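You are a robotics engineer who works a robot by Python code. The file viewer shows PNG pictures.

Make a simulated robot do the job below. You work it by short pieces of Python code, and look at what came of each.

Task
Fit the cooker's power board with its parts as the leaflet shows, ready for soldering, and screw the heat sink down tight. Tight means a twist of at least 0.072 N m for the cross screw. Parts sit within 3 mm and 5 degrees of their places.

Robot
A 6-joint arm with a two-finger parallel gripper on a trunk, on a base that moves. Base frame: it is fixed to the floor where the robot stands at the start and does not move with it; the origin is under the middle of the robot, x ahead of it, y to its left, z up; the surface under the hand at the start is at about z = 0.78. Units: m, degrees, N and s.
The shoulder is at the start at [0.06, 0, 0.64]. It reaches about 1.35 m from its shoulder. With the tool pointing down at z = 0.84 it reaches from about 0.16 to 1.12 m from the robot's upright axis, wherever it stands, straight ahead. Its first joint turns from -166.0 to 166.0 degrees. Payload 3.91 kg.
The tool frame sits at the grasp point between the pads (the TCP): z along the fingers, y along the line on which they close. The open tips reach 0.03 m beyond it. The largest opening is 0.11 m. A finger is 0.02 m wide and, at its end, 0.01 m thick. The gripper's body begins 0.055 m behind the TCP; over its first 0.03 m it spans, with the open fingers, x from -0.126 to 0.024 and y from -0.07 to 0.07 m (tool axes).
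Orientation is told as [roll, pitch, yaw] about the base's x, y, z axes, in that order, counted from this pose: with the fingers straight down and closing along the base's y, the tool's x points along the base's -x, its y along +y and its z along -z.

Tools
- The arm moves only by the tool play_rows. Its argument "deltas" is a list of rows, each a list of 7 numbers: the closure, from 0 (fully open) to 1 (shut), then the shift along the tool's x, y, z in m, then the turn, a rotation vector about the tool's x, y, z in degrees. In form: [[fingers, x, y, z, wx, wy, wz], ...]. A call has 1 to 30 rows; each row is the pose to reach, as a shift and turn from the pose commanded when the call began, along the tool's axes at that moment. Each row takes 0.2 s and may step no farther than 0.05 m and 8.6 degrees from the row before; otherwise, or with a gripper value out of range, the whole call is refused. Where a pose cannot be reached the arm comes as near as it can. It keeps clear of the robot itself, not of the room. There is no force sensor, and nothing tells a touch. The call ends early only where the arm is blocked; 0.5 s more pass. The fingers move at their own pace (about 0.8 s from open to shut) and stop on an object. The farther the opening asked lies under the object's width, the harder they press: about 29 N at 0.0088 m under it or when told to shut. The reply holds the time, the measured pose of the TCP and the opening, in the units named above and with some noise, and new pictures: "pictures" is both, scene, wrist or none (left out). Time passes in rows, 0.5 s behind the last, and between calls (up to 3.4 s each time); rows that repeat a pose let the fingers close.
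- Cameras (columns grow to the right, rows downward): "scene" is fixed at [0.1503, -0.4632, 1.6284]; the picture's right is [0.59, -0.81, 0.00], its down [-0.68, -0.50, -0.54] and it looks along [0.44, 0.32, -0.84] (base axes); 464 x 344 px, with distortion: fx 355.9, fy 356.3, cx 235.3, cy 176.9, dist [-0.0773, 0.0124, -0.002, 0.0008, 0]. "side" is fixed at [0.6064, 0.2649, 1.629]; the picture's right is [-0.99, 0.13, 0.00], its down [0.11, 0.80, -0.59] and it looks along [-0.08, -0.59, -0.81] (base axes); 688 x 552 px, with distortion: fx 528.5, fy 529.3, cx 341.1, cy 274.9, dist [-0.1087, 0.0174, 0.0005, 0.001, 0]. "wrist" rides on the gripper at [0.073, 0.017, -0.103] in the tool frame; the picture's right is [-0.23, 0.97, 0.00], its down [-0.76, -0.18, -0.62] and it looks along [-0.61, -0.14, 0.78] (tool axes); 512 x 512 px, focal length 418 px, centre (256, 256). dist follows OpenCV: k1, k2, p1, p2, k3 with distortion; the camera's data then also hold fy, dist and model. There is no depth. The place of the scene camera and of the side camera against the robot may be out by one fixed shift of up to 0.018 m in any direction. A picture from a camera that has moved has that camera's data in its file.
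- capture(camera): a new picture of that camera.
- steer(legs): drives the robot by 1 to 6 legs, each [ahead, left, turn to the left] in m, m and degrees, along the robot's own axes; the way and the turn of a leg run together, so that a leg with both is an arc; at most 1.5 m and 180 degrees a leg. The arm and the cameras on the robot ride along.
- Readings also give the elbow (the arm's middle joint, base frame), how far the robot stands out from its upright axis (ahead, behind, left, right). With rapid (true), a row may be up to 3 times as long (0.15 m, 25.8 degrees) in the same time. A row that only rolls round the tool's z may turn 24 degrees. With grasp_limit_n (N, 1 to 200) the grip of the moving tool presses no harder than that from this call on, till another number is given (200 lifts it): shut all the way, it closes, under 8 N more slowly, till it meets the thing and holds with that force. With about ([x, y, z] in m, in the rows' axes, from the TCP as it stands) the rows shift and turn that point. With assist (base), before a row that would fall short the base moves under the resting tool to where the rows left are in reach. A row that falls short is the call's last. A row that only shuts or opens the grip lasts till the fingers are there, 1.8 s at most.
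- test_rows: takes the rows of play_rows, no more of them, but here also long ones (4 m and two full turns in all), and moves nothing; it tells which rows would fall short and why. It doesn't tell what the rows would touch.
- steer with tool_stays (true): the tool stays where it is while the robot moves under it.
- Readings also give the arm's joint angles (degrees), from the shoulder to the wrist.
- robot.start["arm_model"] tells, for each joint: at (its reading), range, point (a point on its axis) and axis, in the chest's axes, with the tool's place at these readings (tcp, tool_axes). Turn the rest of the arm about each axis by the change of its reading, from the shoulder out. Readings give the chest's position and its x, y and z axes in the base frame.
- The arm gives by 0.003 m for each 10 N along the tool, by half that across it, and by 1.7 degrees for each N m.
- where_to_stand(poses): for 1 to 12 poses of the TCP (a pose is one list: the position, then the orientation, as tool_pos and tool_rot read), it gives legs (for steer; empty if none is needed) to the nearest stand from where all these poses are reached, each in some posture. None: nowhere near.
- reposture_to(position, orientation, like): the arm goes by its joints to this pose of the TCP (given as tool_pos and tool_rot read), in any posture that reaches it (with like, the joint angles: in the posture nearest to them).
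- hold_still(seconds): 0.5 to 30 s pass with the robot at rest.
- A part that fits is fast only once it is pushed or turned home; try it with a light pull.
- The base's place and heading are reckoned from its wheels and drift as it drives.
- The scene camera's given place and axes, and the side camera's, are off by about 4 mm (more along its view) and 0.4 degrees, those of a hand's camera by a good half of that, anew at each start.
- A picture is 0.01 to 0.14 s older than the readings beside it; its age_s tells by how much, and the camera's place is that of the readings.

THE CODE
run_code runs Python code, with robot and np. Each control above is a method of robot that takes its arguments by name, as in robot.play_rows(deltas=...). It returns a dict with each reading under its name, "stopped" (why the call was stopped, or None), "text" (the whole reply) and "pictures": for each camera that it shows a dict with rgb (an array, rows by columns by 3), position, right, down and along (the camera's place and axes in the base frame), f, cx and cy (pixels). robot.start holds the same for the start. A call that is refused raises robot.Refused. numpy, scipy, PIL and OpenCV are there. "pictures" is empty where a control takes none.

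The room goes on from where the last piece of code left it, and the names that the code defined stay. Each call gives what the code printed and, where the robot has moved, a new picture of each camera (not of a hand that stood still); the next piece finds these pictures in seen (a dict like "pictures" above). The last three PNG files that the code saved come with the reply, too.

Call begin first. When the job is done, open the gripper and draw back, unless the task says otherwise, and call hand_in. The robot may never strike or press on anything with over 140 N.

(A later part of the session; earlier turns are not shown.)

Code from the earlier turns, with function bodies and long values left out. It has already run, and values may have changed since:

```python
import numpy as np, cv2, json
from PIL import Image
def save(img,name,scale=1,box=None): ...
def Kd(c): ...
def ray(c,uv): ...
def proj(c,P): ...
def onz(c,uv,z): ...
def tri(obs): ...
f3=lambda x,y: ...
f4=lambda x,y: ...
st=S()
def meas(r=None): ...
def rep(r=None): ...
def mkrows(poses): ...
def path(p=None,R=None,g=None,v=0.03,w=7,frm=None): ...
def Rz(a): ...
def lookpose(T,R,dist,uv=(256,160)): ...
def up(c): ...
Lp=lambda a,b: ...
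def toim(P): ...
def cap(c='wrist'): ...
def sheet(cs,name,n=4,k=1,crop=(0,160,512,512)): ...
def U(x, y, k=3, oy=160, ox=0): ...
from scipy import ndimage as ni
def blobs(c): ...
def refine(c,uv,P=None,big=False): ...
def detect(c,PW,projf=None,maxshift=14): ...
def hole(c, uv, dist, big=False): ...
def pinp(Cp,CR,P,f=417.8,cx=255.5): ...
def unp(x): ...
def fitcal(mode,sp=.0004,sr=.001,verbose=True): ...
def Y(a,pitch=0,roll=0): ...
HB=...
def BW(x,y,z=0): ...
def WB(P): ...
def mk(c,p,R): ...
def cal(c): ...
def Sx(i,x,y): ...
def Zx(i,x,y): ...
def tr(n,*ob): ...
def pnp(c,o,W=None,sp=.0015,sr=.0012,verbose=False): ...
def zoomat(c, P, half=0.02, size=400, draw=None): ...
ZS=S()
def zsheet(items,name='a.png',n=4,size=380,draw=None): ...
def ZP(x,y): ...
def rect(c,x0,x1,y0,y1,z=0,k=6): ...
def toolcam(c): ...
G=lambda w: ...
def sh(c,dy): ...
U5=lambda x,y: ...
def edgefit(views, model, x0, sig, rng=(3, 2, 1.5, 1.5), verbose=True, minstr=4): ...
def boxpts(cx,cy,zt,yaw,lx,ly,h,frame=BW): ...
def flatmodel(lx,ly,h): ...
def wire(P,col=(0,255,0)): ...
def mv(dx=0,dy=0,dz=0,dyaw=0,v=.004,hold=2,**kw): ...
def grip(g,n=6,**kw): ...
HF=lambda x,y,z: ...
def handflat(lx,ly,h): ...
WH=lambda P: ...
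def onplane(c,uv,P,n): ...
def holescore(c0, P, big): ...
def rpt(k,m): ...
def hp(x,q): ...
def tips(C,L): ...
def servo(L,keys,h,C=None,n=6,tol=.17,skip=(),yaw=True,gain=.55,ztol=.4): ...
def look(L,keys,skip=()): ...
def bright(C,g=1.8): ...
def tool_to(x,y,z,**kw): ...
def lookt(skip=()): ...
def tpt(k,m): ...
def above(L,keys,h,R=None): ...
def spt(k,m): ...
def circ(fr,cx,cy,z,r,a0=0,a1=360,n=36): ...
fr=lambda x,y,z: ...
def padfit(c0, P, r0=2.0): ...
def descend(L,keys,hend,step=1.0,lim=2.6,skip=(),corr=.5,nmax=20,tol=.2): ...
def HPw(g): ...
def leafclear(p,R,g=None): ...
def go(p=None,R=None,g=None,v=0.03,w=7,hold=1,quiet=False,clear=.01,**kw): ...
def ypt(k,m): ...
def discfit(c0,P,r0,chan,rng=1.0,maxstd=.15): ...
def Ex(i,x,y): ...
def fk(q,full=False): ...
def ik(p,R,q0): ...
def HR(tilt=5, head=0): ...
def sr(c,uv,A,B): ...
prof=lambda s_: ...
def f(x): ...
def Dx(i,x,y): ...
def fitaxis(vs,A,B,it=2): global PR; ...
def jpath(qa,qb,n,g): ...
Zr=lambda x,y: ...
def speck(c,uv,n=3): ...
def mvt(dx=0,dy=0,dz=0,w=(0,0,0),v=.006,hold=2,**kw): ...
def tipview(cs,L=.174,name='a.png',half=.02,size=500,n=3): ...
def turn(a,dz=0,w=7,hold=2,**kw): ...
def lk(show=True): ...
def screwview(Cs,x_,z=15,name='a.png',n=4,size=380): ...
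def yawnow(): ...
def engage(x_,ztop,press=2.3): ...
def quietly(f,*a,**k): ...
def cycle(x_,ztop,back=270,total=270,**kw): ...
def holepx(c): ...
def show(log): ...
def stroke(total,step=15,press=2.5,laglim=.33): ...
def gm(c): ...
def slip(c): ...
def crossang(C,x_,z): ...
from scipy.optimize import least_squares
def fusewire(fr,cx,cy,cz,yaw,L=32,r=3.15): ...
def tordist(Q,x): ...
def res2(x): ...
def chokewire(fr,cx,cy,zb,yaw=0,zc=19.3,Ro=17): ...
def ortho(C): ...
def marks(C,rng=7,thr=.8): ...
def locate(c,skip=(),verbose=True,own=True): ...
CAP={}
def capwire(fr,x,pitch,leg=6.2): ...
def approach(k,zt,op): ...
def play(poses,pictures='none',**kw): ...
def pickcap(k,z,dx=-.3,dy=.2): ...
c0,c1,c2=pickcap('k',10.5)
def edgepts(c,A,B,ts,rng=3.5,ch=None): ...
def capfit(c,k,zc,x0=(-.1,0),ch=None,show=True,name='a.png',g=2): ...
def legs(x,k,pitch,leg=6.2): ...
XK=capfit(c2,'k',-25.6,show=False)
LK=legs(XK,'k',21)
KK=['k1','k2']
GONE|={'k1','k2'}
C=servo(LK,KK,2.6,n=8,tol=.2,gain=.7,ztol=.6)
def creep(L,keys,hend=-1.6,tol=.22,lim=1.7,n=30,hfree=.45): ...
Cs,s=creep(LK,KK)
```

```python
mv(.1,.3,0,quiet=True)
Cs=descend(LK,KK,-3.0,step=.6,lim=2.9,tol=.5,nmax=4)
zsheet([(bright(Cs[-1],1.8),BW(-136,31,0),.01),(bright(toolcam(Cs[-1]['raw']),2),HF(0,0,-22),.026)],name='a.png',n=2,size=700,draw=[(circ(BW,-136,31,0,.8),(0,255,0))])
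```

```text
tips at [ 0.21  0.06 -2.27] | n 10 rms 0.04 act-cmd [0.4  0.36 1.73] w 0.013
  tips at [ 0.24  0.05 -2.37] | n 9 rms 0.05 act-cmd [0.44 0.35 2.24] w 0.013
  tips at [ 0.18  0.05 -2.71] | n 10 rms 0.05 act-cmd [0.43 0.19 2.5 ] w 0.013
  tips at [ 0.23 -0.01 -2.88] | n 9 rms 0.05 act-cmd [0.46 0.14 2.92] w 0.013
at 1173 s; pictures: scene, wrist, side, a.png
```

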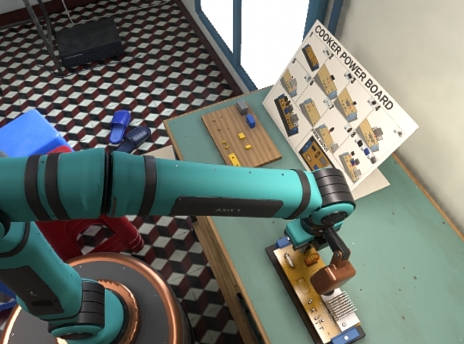

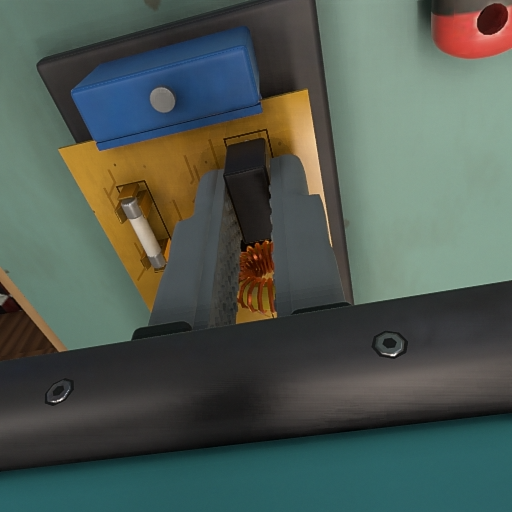

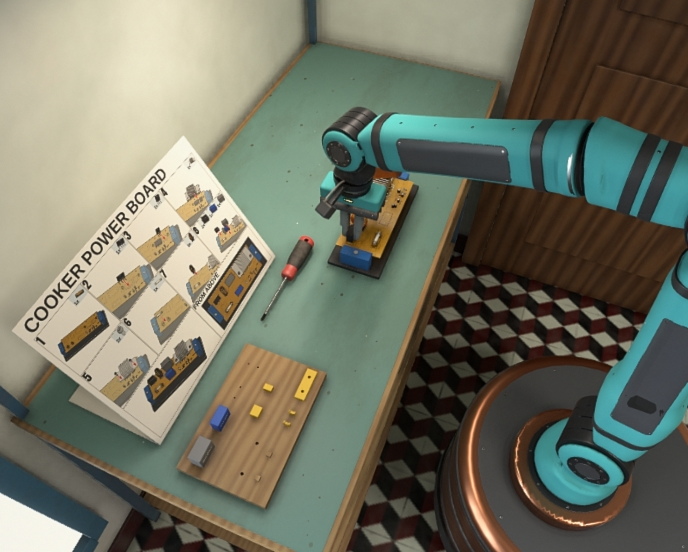

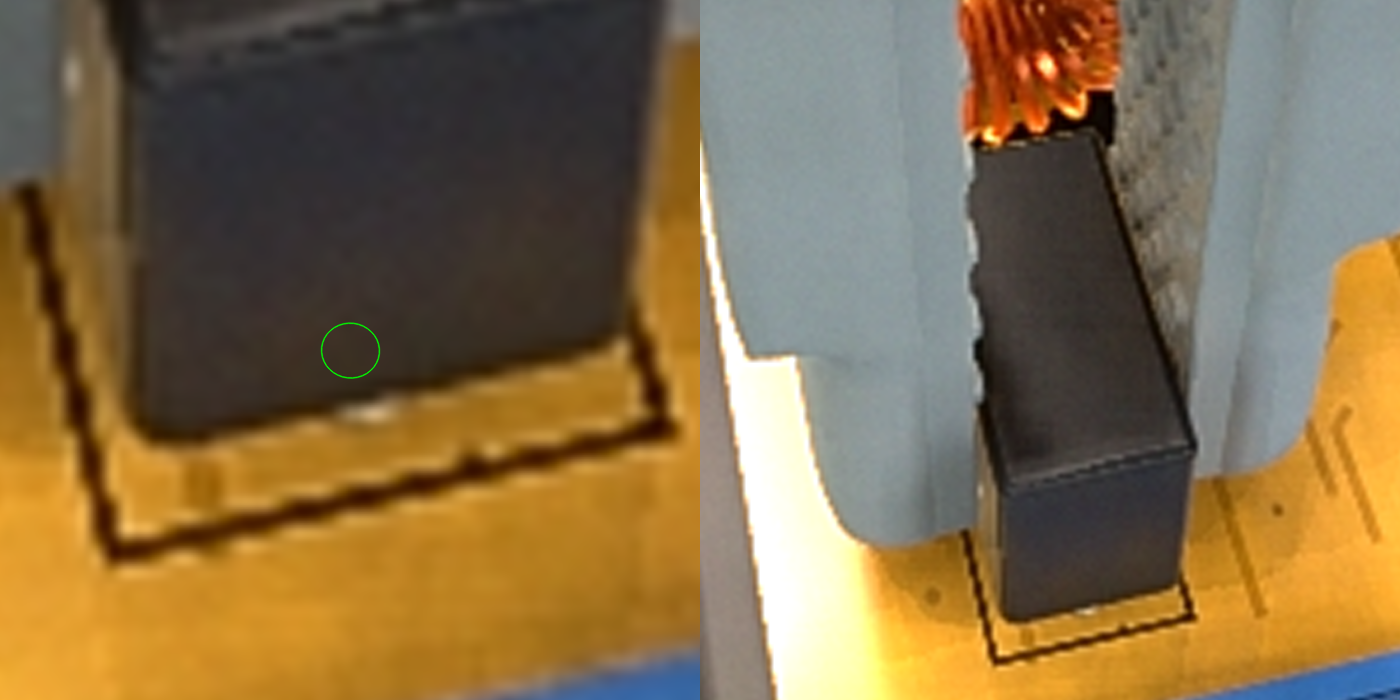

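```python
Cs=descend(LK,KK,-8,step=.8,lim=5.3,tol=.6,nmax=12)
zsheet([(bright(Cs[-1],1.8),BW(-136,31,0),.012),(bright(toolcam(Cs[-1]['raw']),2),HF(0,0,-22),.026)],name='a.png',n=2,size=700)
```

```text
tips at [ 0.23  0.05 -3.48] | n 9 rms 0.04 act-cmd [0.42 0.25 3.12] w 0.013
  tips at [ 0.2   0.   -4.81] | n 9 rms 0.08 act-cmd [0.38 0.15 2.59] w 0.013
  tips at [ 0.25  0.01 -6.04] | n 8 rms 0.04 act-cmd [0.44 0.27 2.16] w 0.013
  tips at [ 0.23  0.05 -6.02] | n 9 rms 0.06 act-cmd [0.42 0.3  2.98] w 0.013
  tips at [ 0.13  0.08 -6.74] | n 8 rms 0.07 act-cmd [0.26 0.38 3.06] w 0.013
  tips at [ 0.16  0.04 -6.91] | n 8 rms 0.05 act-cmd [0.4  0.34 3.7 ] w 0.013
  tips at [ 0.1   0.09 -6.82] | n 8 rms 0.07 act-cmd [0.43 0.3  4.58] w 0.013
  tips at [ 0.11  0.07 -6.89] | n 8 rms 0.12 act-cmd [0.45 0.28 5.31] w 0.013
at 1178 s; pictures: scene, wrist, side, a.png
```

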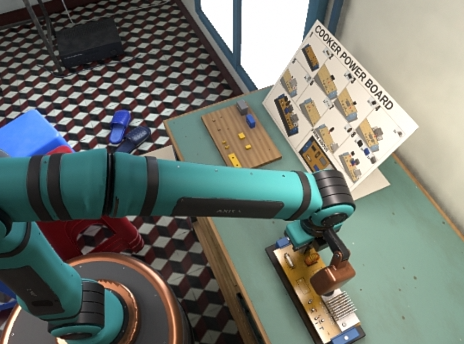

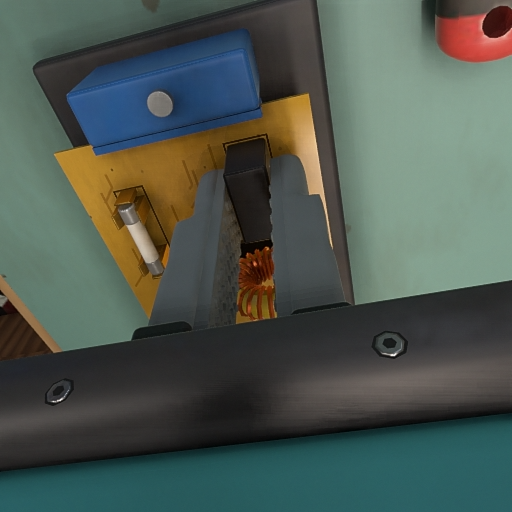

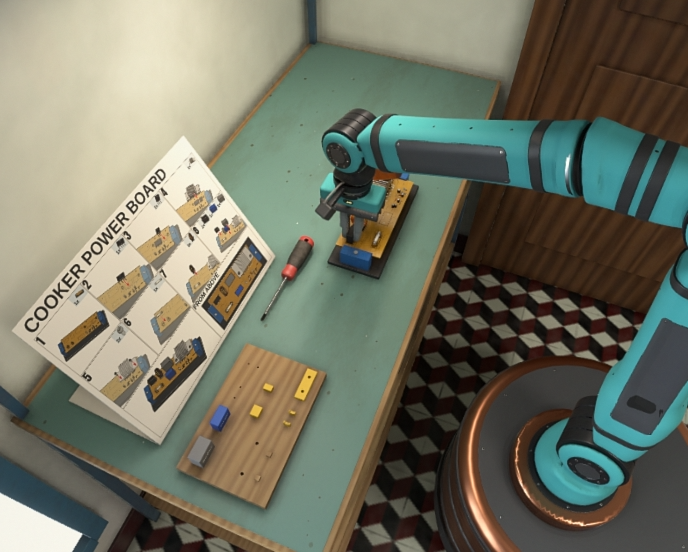

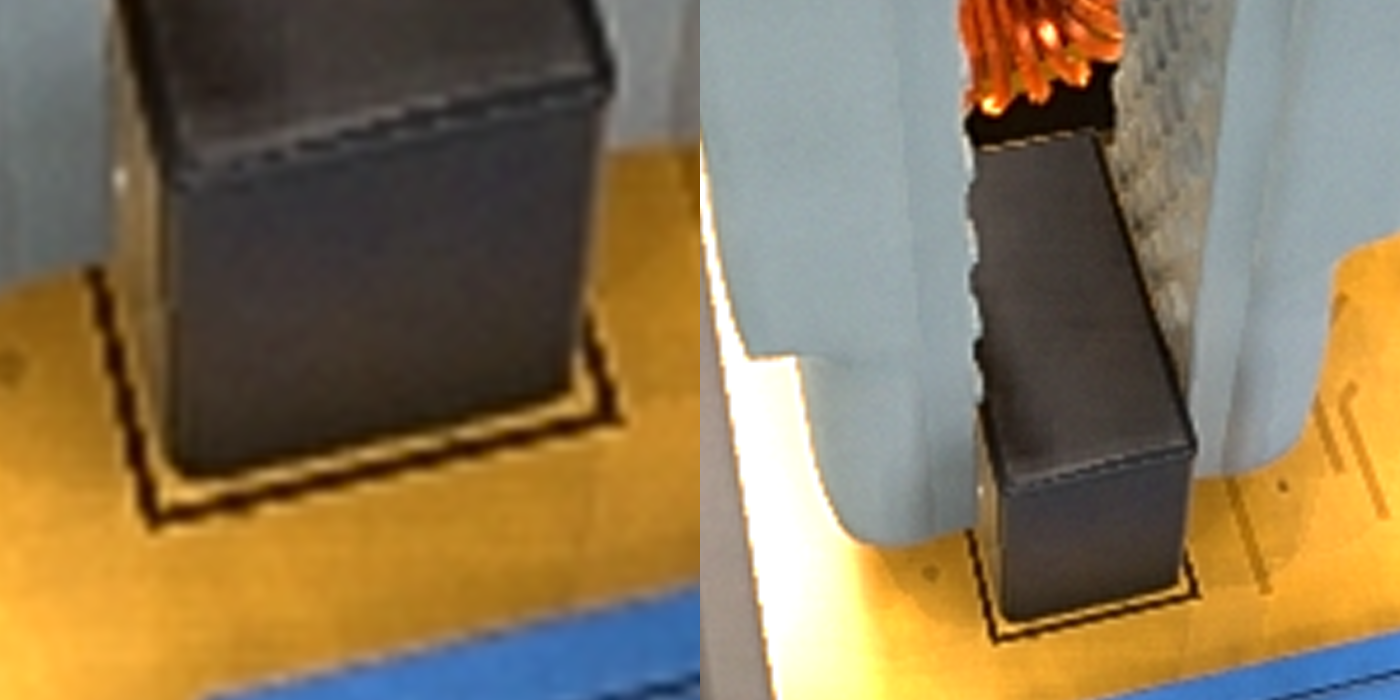

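```python
def finish(L,keys,d,op):
    mv(d[0]*.7,d[1]*.7,d[2]-.2,quiet=True); look(L,keys)
    mv(0,0,1.1,quiet=True); look(L,keys)
    mv(0,0,-1.5,quiet=True); look(L,keys)
    grip(G(op),5); mv(0,0,12,v=.005,quiet=True); mv(0,0,30,v=.01,quiet=True); return lookt()
Ck=finish(LK,KK,Cs[-1]['d'],.024)
p=WB(st.p); go(BW(p[0],p[1],115),v=.02,quiet=True)
go(BW(-590,60,115),v=.035,quiet=True)
Ca=approach('g',0,.034)
zsheet([(bright(Ck,1.3),BW(-125.5,31,10),.032),(bright(Ca,1.2),BW(CAP['g'][0],CAP['g'][1],-8),.036)],name='a.png',n=2,size=750,draw=capwire(BW,CAP['g'],30))
```

```text
tips at [ 0.12  0.07 -6.84] | n 8 rms 0.06 act-cmd [0.14 0.13 0.24] w 0.013
  tips at [ 0.12  0.09 -6.75] | n 8 rms 0.07 act-cmd [ 0.09  0.15 -0.76] w 0.013
  tips at [ 0.1   0.09 -6.73] | n 8 rms 0.06 act-cmd [0.07 0.11 0.75] w 0.013
t 1181.8 pos [ 0.4935 -0.4115  0.8577] rot [-0.1, 0.0, -119.1] w 0.024 err_mm [0.1 1.1 1.1] err_deg [0.  0.1 0.1] stop None
  tool [-124.29   30.96   77.36] | n 29 rms 0.10 act-cmd [ 1.02  0.09 -0.05] w 0.024
[-605.1063   94.1813   38.9278]
at 1191 s; pictures: scene, wrist, side, a.png
```

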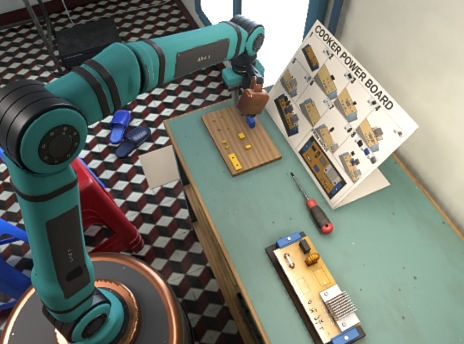

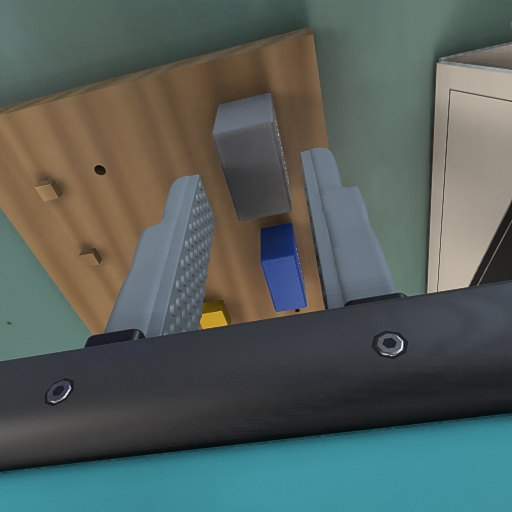

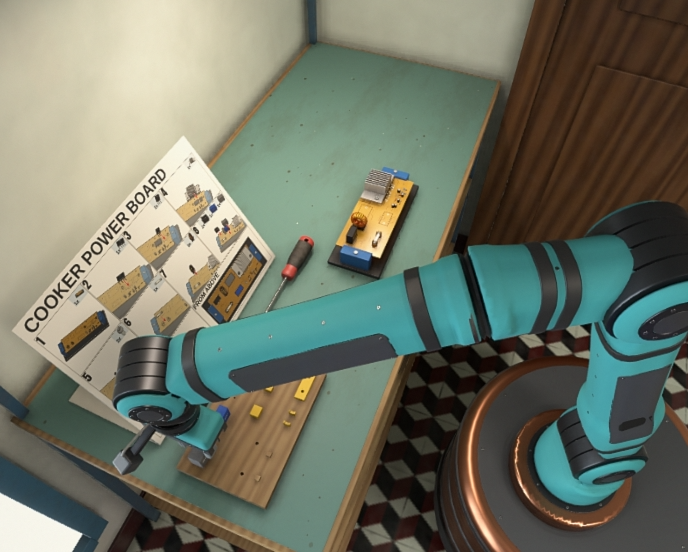

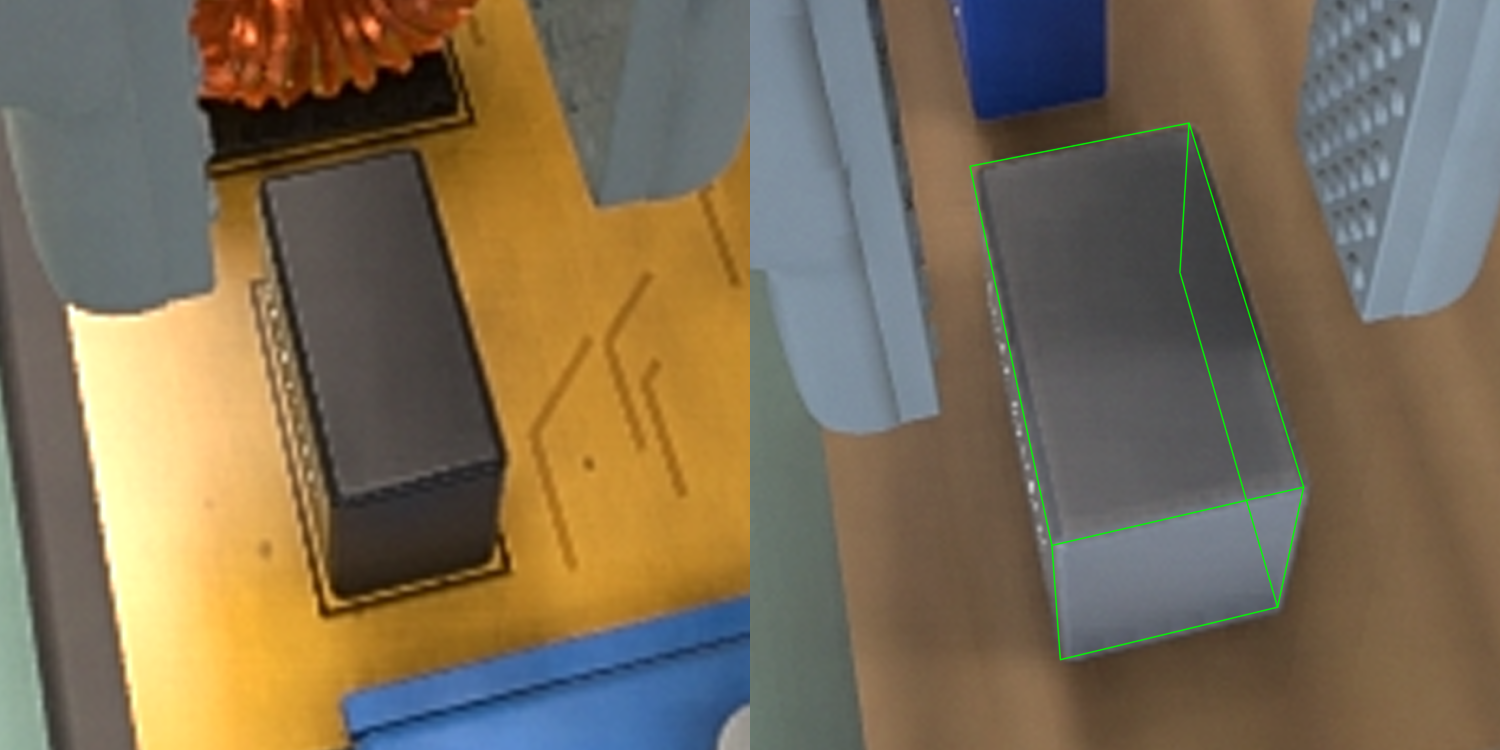

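```python
c0,c1,c2=pickcap('g',12,dx=0,dy=.3)
zg=np.mean([WB(c0['tp'])[2],WB(c1['tp'])[2],12.1,12.1]); zc=-25.6+CAP['g'][6]/2+.2-zg; print(zg,zc)
for z_ in (zc-.8,zc+.8): capfit(c2,'g',z_,show=False)
XG=capfit(c2,'g',zc,g=1.3,ch=lambda im: im[...,0]-im[...,2])
```

```text
t 1193.7 pos [ 0.7839 -0.0252  0.8321] rot [-0.1, 0.0, -119.2] w 0.0342 err_mm [-0.2 -0.6 -1.1] err_deg [0.  0.1 0. ] stop None
t 1195.7 pos [ 0.7837 -0.0251  0.8319] rot [-0.3, 0.0, -119.2] w 0.0211 err_mm [-0.4 -0.5 -1.3] err_deg [0.1 0.3 0. ] stop None
t 1199.5 pos [ 0.7851 -0.0252  0.8823] rot [-0.3, 0.0, -119.2] w 0.0211 err_mm [ 1.  -0.6  0.1] err_deg [0.1 0.3 0. ] stop None
z meas [np.float64(10.89999999999991), np.float64(10.699999999999932)]
11.44999999999996 -22.338770926059794
centre [ -0.03  -0.62 -23.14] edge bias px [-0.96  0.35] rms 0.19
centre [ -0.39  -1.51 -21.54] edge bias px [-0.09  0.66] rms 0.15
centre [ -0.27  -1.06 -22.34] edge bias px [-0.58 -0.57] rms 0.09
at 1199 s; pictures: scene, wrist, side, a.png
```

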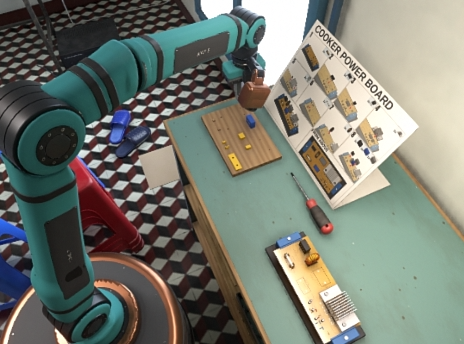

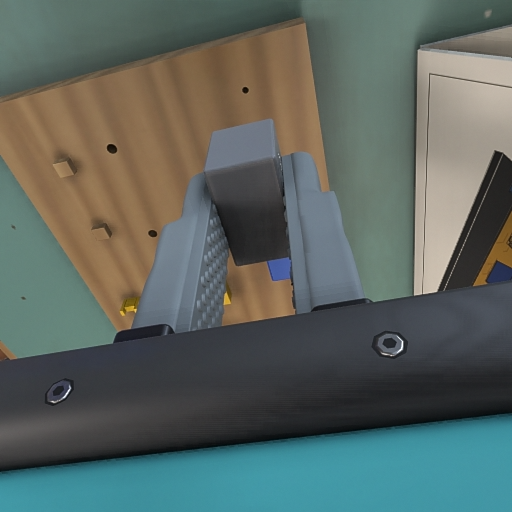

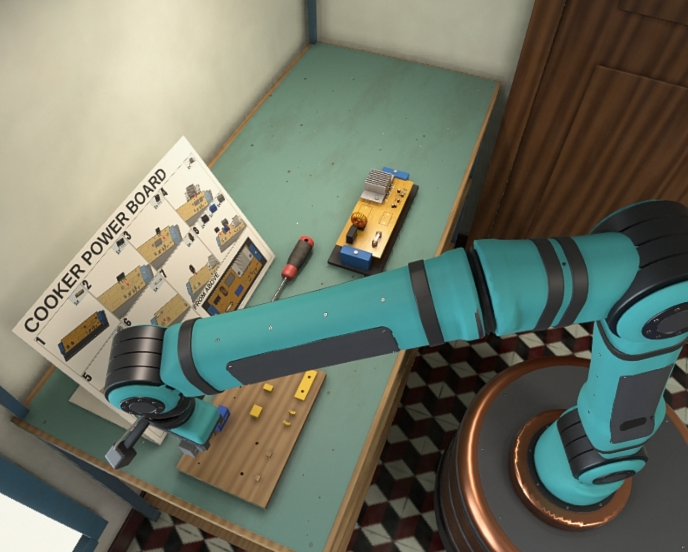

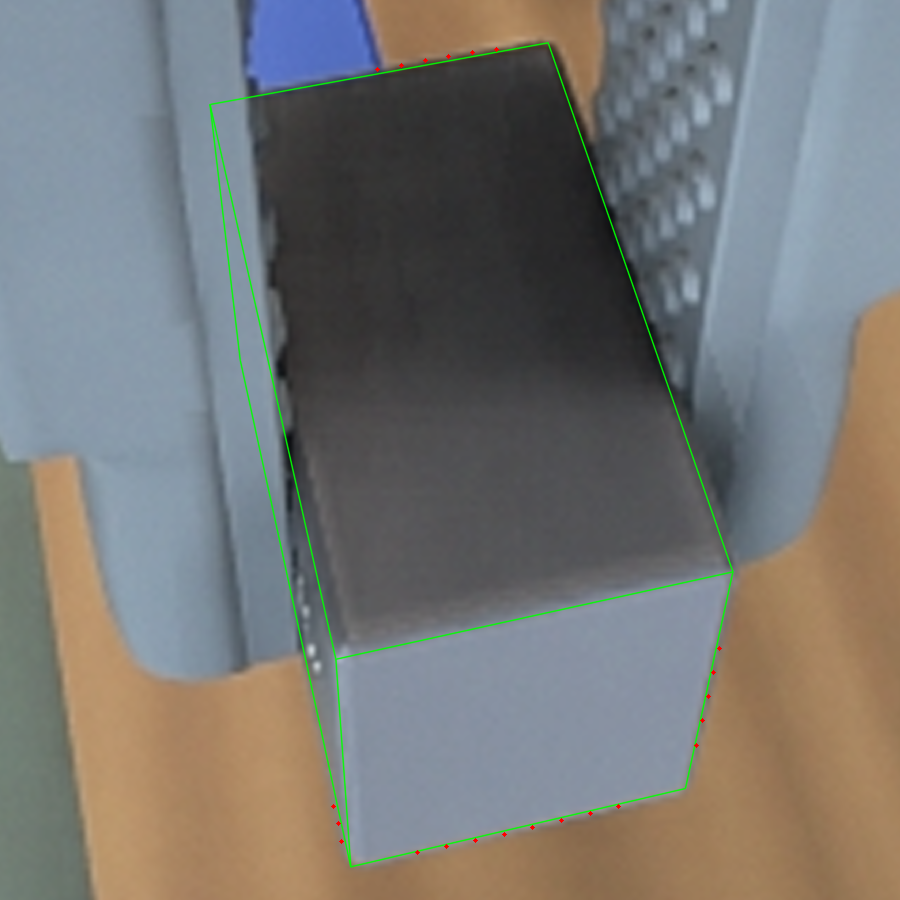

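```python
XG=np.array([-.15,-1.1,-22.2]); LG=legs(XG,'g',30); KG=['g1','g2']
go(BW(-590,55,120),v=.02,quiet=True)
go(BW(-49,33,120),v=.03,quiet=True)
go(above(LG,KG,50),v=.012,quiet=True)
C=look(LG,KG)
go(above(LG,KG,16),v=.008,quiet=True)
GONE|={'g1','g2'}
go(above(LG,KG,4),v=.005,hold=2,quiet=True)
C=servo(LG,KG,2.6,n=4,tol=.3,gain=.7,ztol=.7)
Cs,s=creep(LG,KG,lim=1.9); print(s)
zsheet([(bright(C_,1.3),BW(-64.5,33,0),.018) for C_ in (C,Cs[-1])],name='a.png',n=2,size=700,draw=[(circ(BW,-64.5,33,0,.8),(0,255,0))])
```

```text
tips at [ 0.26  0.66 49.89] | n 38 rms 0.08 act-cmd [ 0.29  0.82 -0.11] w 0.0211
  tip error [0.47 0.19 1.27] yaw 0.03 | n 31 rms 0.09 act-cmd [ 0.5   0.35 -0.13]
  tip error [-0.12 -0.3   0.36] yaw 0.03 | n 31 rms 0.10 act-cmd [0.22 0.01 0.23]
  tip error [-0.1   0.07 -0.11] yaw 0.03 | n 30 rms 0.07 act-cmd [0.17 0.15 0.01]
  tips at [-0.11  0.07  2.5 ] | n 30 rms 0.07 act-cmd [0.16 0.15 0.02] w 0.0211
  tips at [-0.2   0.31  1.88] | n 31 rms 0.08 act-cmd [0.06 0.41 0.2 ] w 0.0211
  tips at [0.57 0.01 1.52] | n 30 rms 0.07 act-cmd [0.73 0.3  0.53] w 0.0211
  tips at [0.58 0.01 1.5 ] | n 31 rms 0.09 act-cmd [1.08 0.3  0.51] w 0.0211
  tips at [-0.26  0.09  1.26] | n 30 rms 0.07 act-cmd [0.51 0.45 0.27] w 0.0211
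  tips at [-0.39  0.07  1.01] | n 30 rms 0.08 act-cmd [0.26 0.39 0.02] w 0.0211
  tips at [-0.26 -0.05  0.72] | n 32 rms 0.11 act-cmd [ 0.15 -0.02 -0.28] w 0.0211
  tips at [-0.33  0.    1.1 ] | n 31 rms 0.09 act-cmd [-0.06  0.13  0.1 ] w 0.0211
  tips at [ 0.42 -0.    1.6 ] | n 31 rms 0.08 act-cmd [0.54 0.12 0.6 ] w 0.0211
  tips at [ 0.44 -0.    1.58] | n 31 rms 0.08 act-cmd [0.84 0.12 0.58] w 0.0211
  tips at [-0.37  0.05  1.25] | n 30 rms 0.09 act-cmd [0.22 0.3  0.26] w 0.0211
  tips at [-0.4   0.07  1.27] | n 30 rms 0.07 act-cmd [-0.03  0.34  0.27] w 0.0211
  tips at [0.19 0.02 0.87] | n 31 rms 0.11 act-cmd [ 0.35  0.18 -0.13] w 0.0211
  tips at [-0.44  0.06  0.57] | n 32 rms 0.09 act-cmd [-0.21  0.32  0.18] w 0.0211
  tips at [-0.43  0.04  0.46] | n 31 rms 0.08 act-cmd [-0.41  0.25  0.07] w 0.0211
  tips at [0.19 0.03 0.18] | n 31 rms 0.08 act-cmd [-0.02  0.17 -0.22] w 0.0211
  tips at [0.22 0.02 0.14] | n 30 rms 0.07 act-cmd [0.12 0.16 0.35] w 0.0211
  tips at [ 0.12 -0.01 -0.5 ] | n 33 rms 0.11 act-cmd [0.02 0.01 0.31] w 0.0211
  tips at [ 0.15 -0.05 -0.85] | n 31 rms 0.06 act-cmd [ 0.18 -0.11  0.56] w 0.0211
  tips at [ 0.16 -0.05 -0.84] | n 31 rms 0.06 act-cmd [ 0.19 -0.13  1.16] w 0.0211
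  tips at [ 0.22 -0.05 -0.99] | n 31 rms 0.07 act-cmd [ 0.25 -0.16  1.62] w 0.0211
  tips at [ 0.44 -0.06 -1.9 ] | n 29 rms 0.06 act-cmd [ 0.47 -0.16  1.3 ] w 0.0211
in
at 1226 s; pictures: scene, wrist, side, a.png
```

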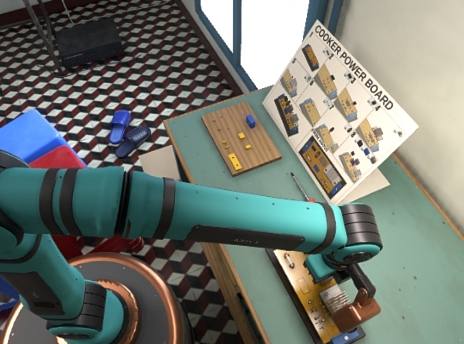

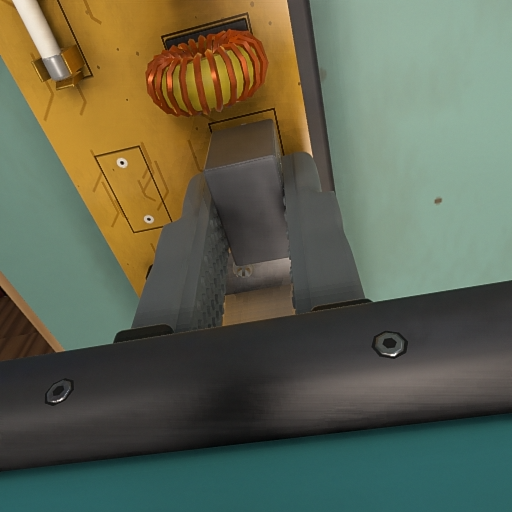

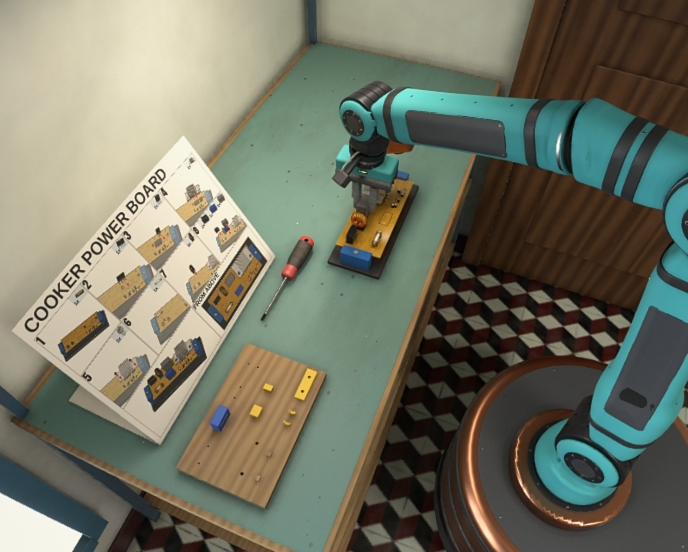

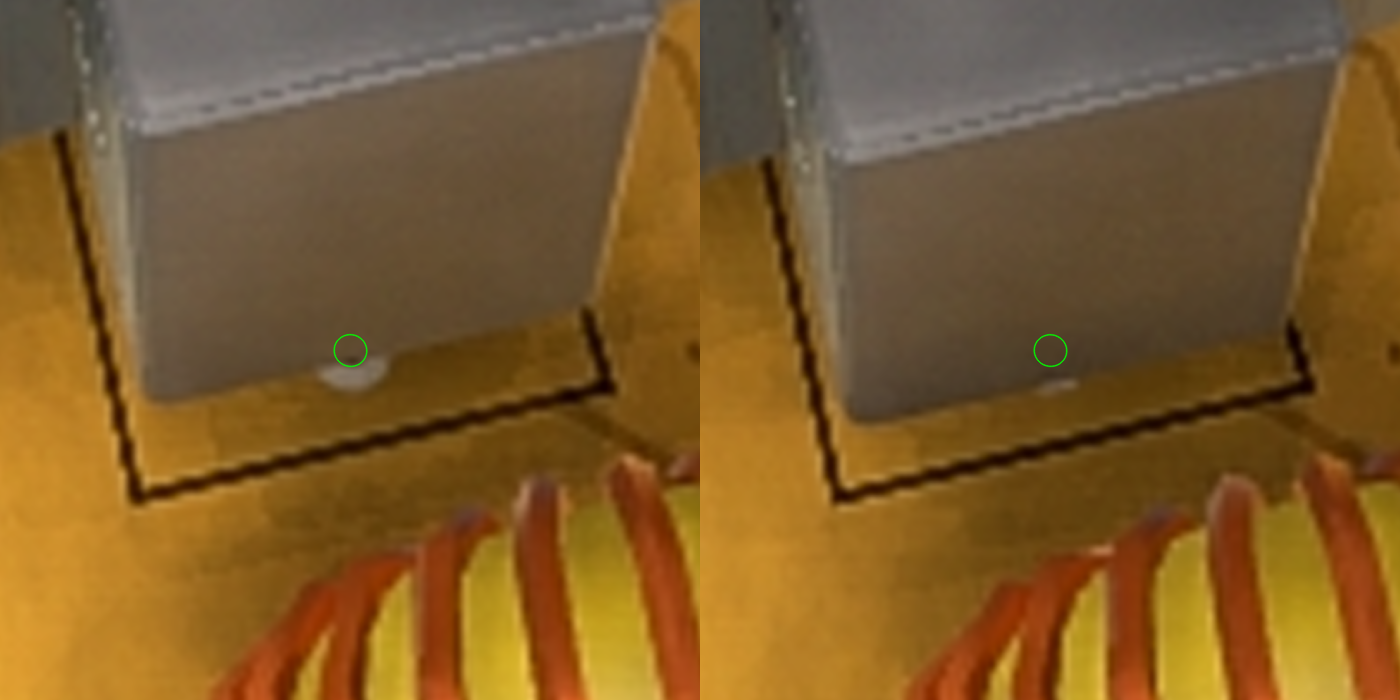

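```python
mv(.25,0,0,quiet=True)
Cs=descend(LG,KG,-8.6,step=.8,lim=5.3,tol=.9,nmax=16)
zsheet([(bright(Cs[-1],1.5),BW(-64.5,33,0),.018),(bright(toolcam(Cs[-1]['raw']),1.5),HF(*XG),.03)],name='a.png',n=2,size=700,draw=capwire(HF,[XG[0],XG[1],XG[2]+CAP['g'][6]/2,0,CAP['g'][5],CAP['g'][4],CAP['g'][6]],30))
```

```text
tips at [ 0.54 -0.03 -2.03] | n 31 rms 0.10 act-cmd [0.38 0.07 1.97] w 0.0211
  tips at [ 0.54  0.   -2.52] | n 32 rms 0.10 act-cmd [0.29 0.2  2.29] w 0.0211
  tips at [ 0.52  0.02 -4.24] | n 29 rms 0.07 act-cmd [0.23 0.21 1.36] w 0.0211
  tips at [ 0.49 -0.   -5.34] | n 29 rms 0.06 act-cmd [0.19 0.2  1.07] w 0.0211
  tips at [ 0.48  0.01 -5.39] | n 29 rms 0.05 act-cmd [0.18 0.21 1.81] w 0.0211
  tips at [ 0.44  0.03 -6.28] | n 30 rms 0.09 act-cmd [0.13 0.16 1.72] w 0.0211
  tips at [ 0.45  0.03 -6.28] | n 30 rms 0.09 act-cmd [0.14 0.15 2.53] w 0.0211
  tips at [ 0.44  0.03 -6.32] | n 28 rms 0.08 act-cmd [0.13 0.17 3.29] w 0.0211
  tips at [ 0.44  0.   -6.38] | n 30 rms 0.10 act-cmd [0.17 0.08 4.02] w 0.0211
  tips at [ 0.44 -0.01 -6.39] | n 30 rms 0.10 act-cmd [0.19 0.02 4.81] w 0.0211
  tips at [ 0.44 -0.02 -6.4 ] | n 30 rms 0.10 act-cmd [0.18 0.   5.6 ] w 0.0211
at 1234 s; pictures: scene, wrist, side, a.png
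```

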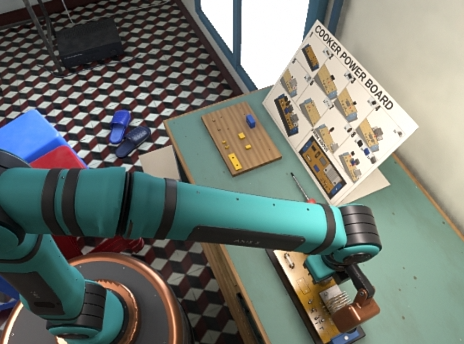

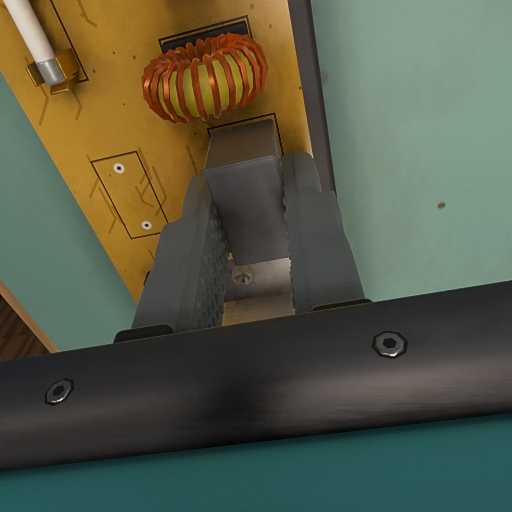

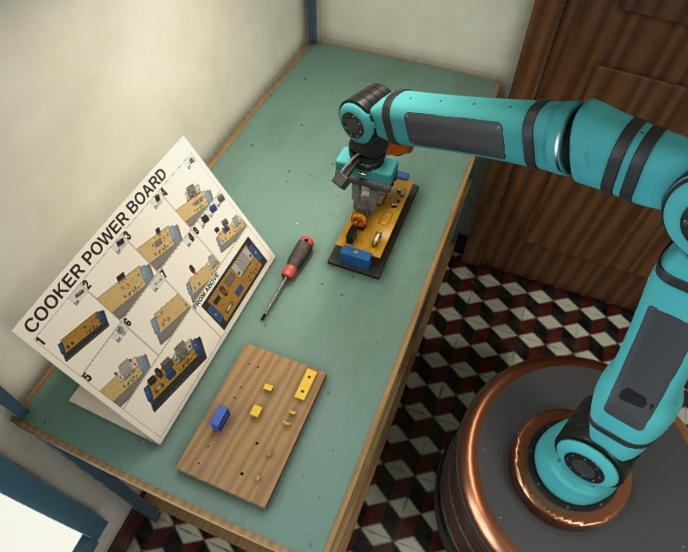

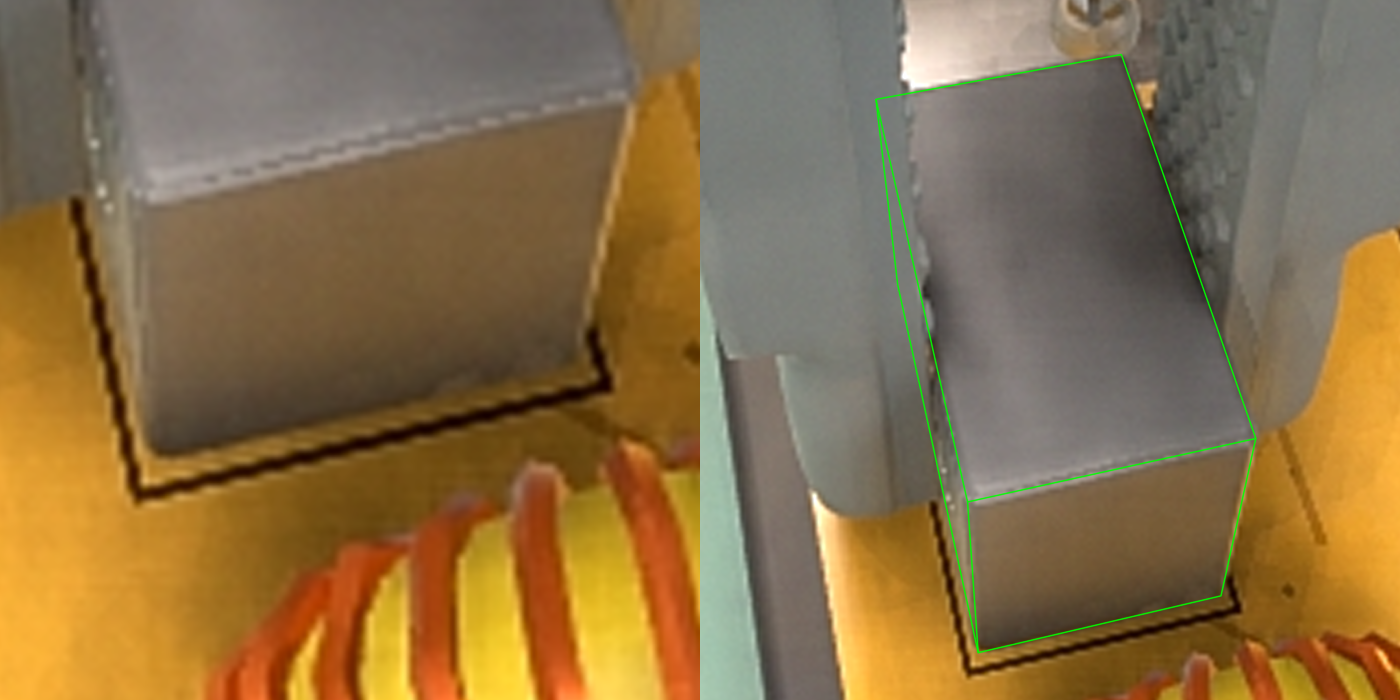

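```python
Cg=finish(LG,KG,Cs[-1]['d'],.032)
p=WB(st.p); go(BW(p[0],p[1],120),v=.02,quiet=True)
go(BW(-540,60,120),v=.035,quiet=True)
Ca=approach('b',0,.028)
zsheet([(bright(Cg,1.3),BW(-49.5,33,12),.036),(bright(Ca,1.2),BW(CAP['b'][0],CAP['b'][1],-8),.036)],name='a.png',n=2,size=750,draw=capwire(BW,CAP['b'],26))
```

```text
tips at [ 0.44  0.02 -6.29] | n 29 rms 0.08 act-cmd [0.11 0.11 0.31] w 0.0211
  tips at [ 0.45  0.02 -6.25] | n 29 rms 0.07 act-cmd [ 0.14  0.11 -0.75] w 0.0211
  tips at [ 0.45  0.04 -6.18] | n 29 rms 0.07 act-cmd [0.1  0.13 0.82] w 0.0211
t 1238.1 pos [ 0.4568 -0.4806  0.8571] rot [-0.1, 0.1, -119.2] w 0.032 err_mm [-0.4  0.4 -0.2] err_deg [0.1 0.  0. ] stop None
  tool [-47.12  32.72  78.59] | n 30 rms 0.06 act-cmd [ 0.87 -0.02  0.48] w 0.032
[-545.4644   95.1983   34.612 ]
at 1248 s; pictures: scene, wrist, side, a.png
```

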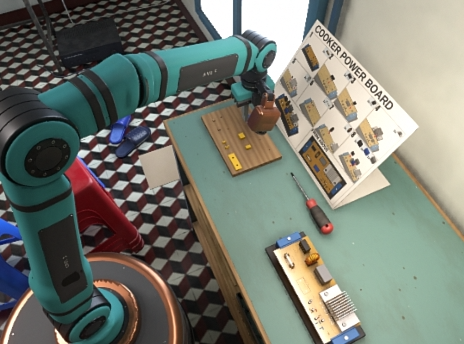

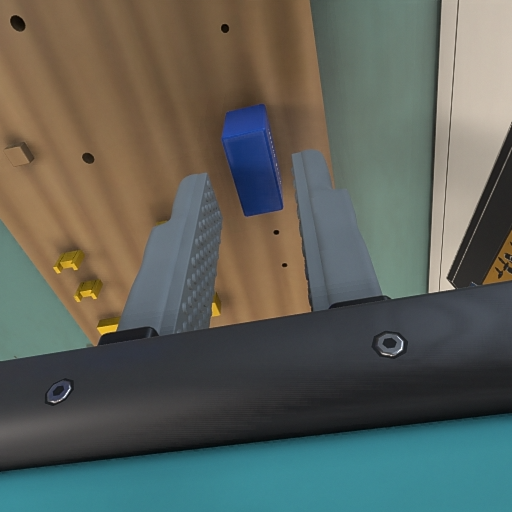

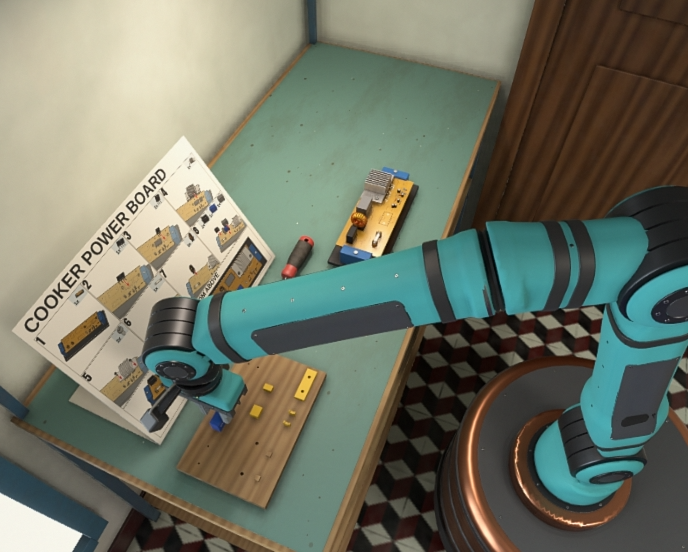

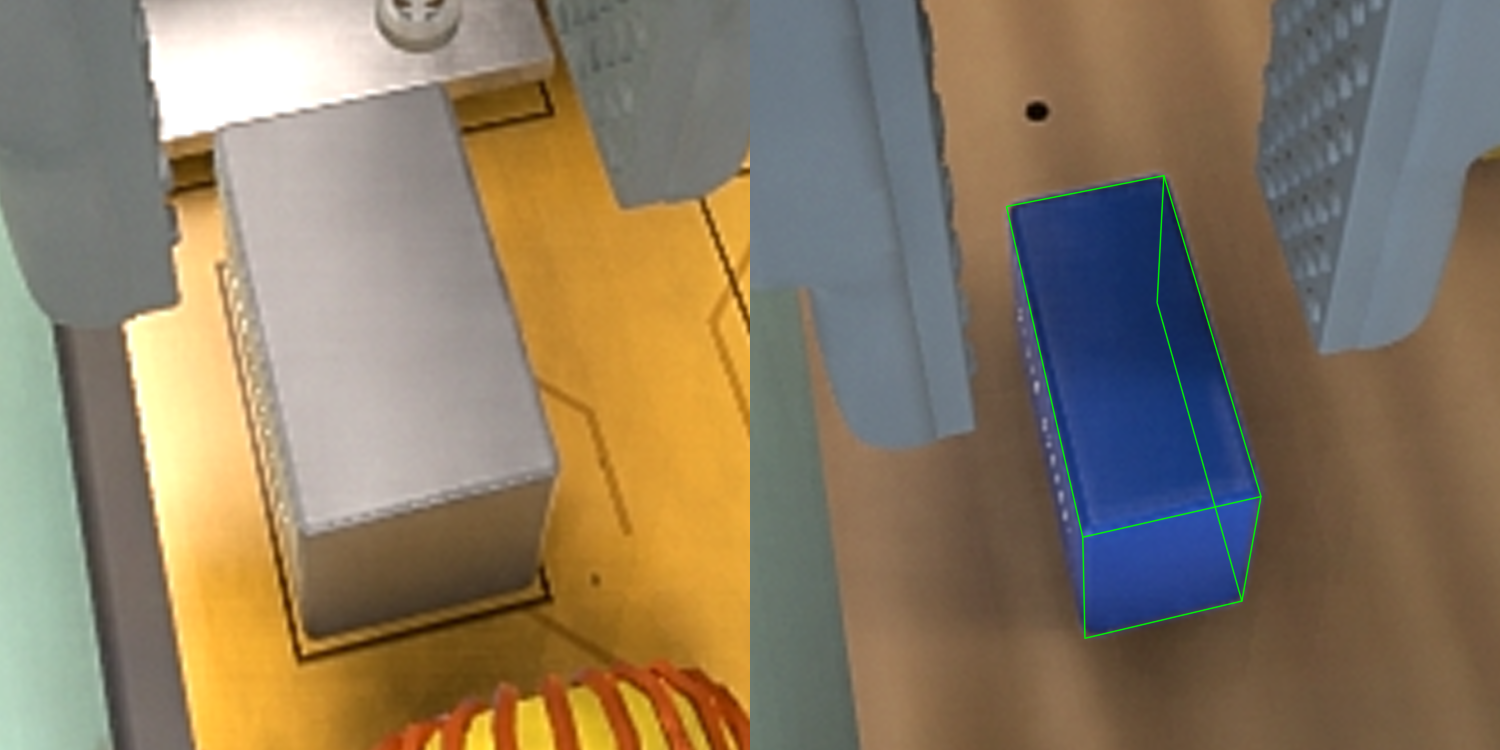

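```python
c0,c1,c2=pickcap('b',11.5,dx=0,dy=0)
zg=np.mean([WB(c0['tp'])[2],WB(c1['tp'])[2],11.6,11.6]); zc=-25.4+CAP['b'][6]/2+.1-zg; print(zg,zc)
rb=lambda im: im[...,0]-im[...,2]
for z_ in (zc-.8,zc+.8): capfit(c2,'b',z_,show=False,ch=rb)
capfit(c2,'b',zc,show=False,ch=lambda im: im[...,0])
XB=capfit(c2,'b',zc,g=1.3,ch=rb)
```

```text
t 1250.2 pos [ 0.7549 -0.0779  0.8339] rot [-0.4, 0.0, -119.2] w 0.0279 err_mm [ 0.  -1.   1.2] err_deg [0.2 0.3 0. ] stop None
t 1252.2 pos [ 0.755  -0.0775  0.8344] rot [-0.1, 0.0, -119.1] w 0.0154 err_mm [ 0.1 -0.6  1.7] err_deg [0.  0.1 0.1] stop None
t 1256.0 pos [ 0.7554 -0.0783  0.882 ] rot [-0.1, 0.0, -119.1] w 0.0154 err_mm [ 0.5 -1.4  0.3] err_deg [0.  0.1 0.1] stop None
z meas [np.float64(12.699999999999934), np.float64(13.199999999999989)]
12.27499999999998 -24.965380882449935
centre [ -0.17  -0.   -25.77] edge bias px [-0.    0.22] rms 0.05
centre [ -0.43  -0.89 -24.17] edge bias px [0.75 0.65] rms 0.06
centre [ -0.29  -0.4  -24.97] edge bias px [0.45 0.36] rms 0.09
centre [ -0.3   -0.44 -24.97] edge bias px [0.37 0.42] rms 0.05
at 1256 s; pictures: scene, wrist, side, a.png
```

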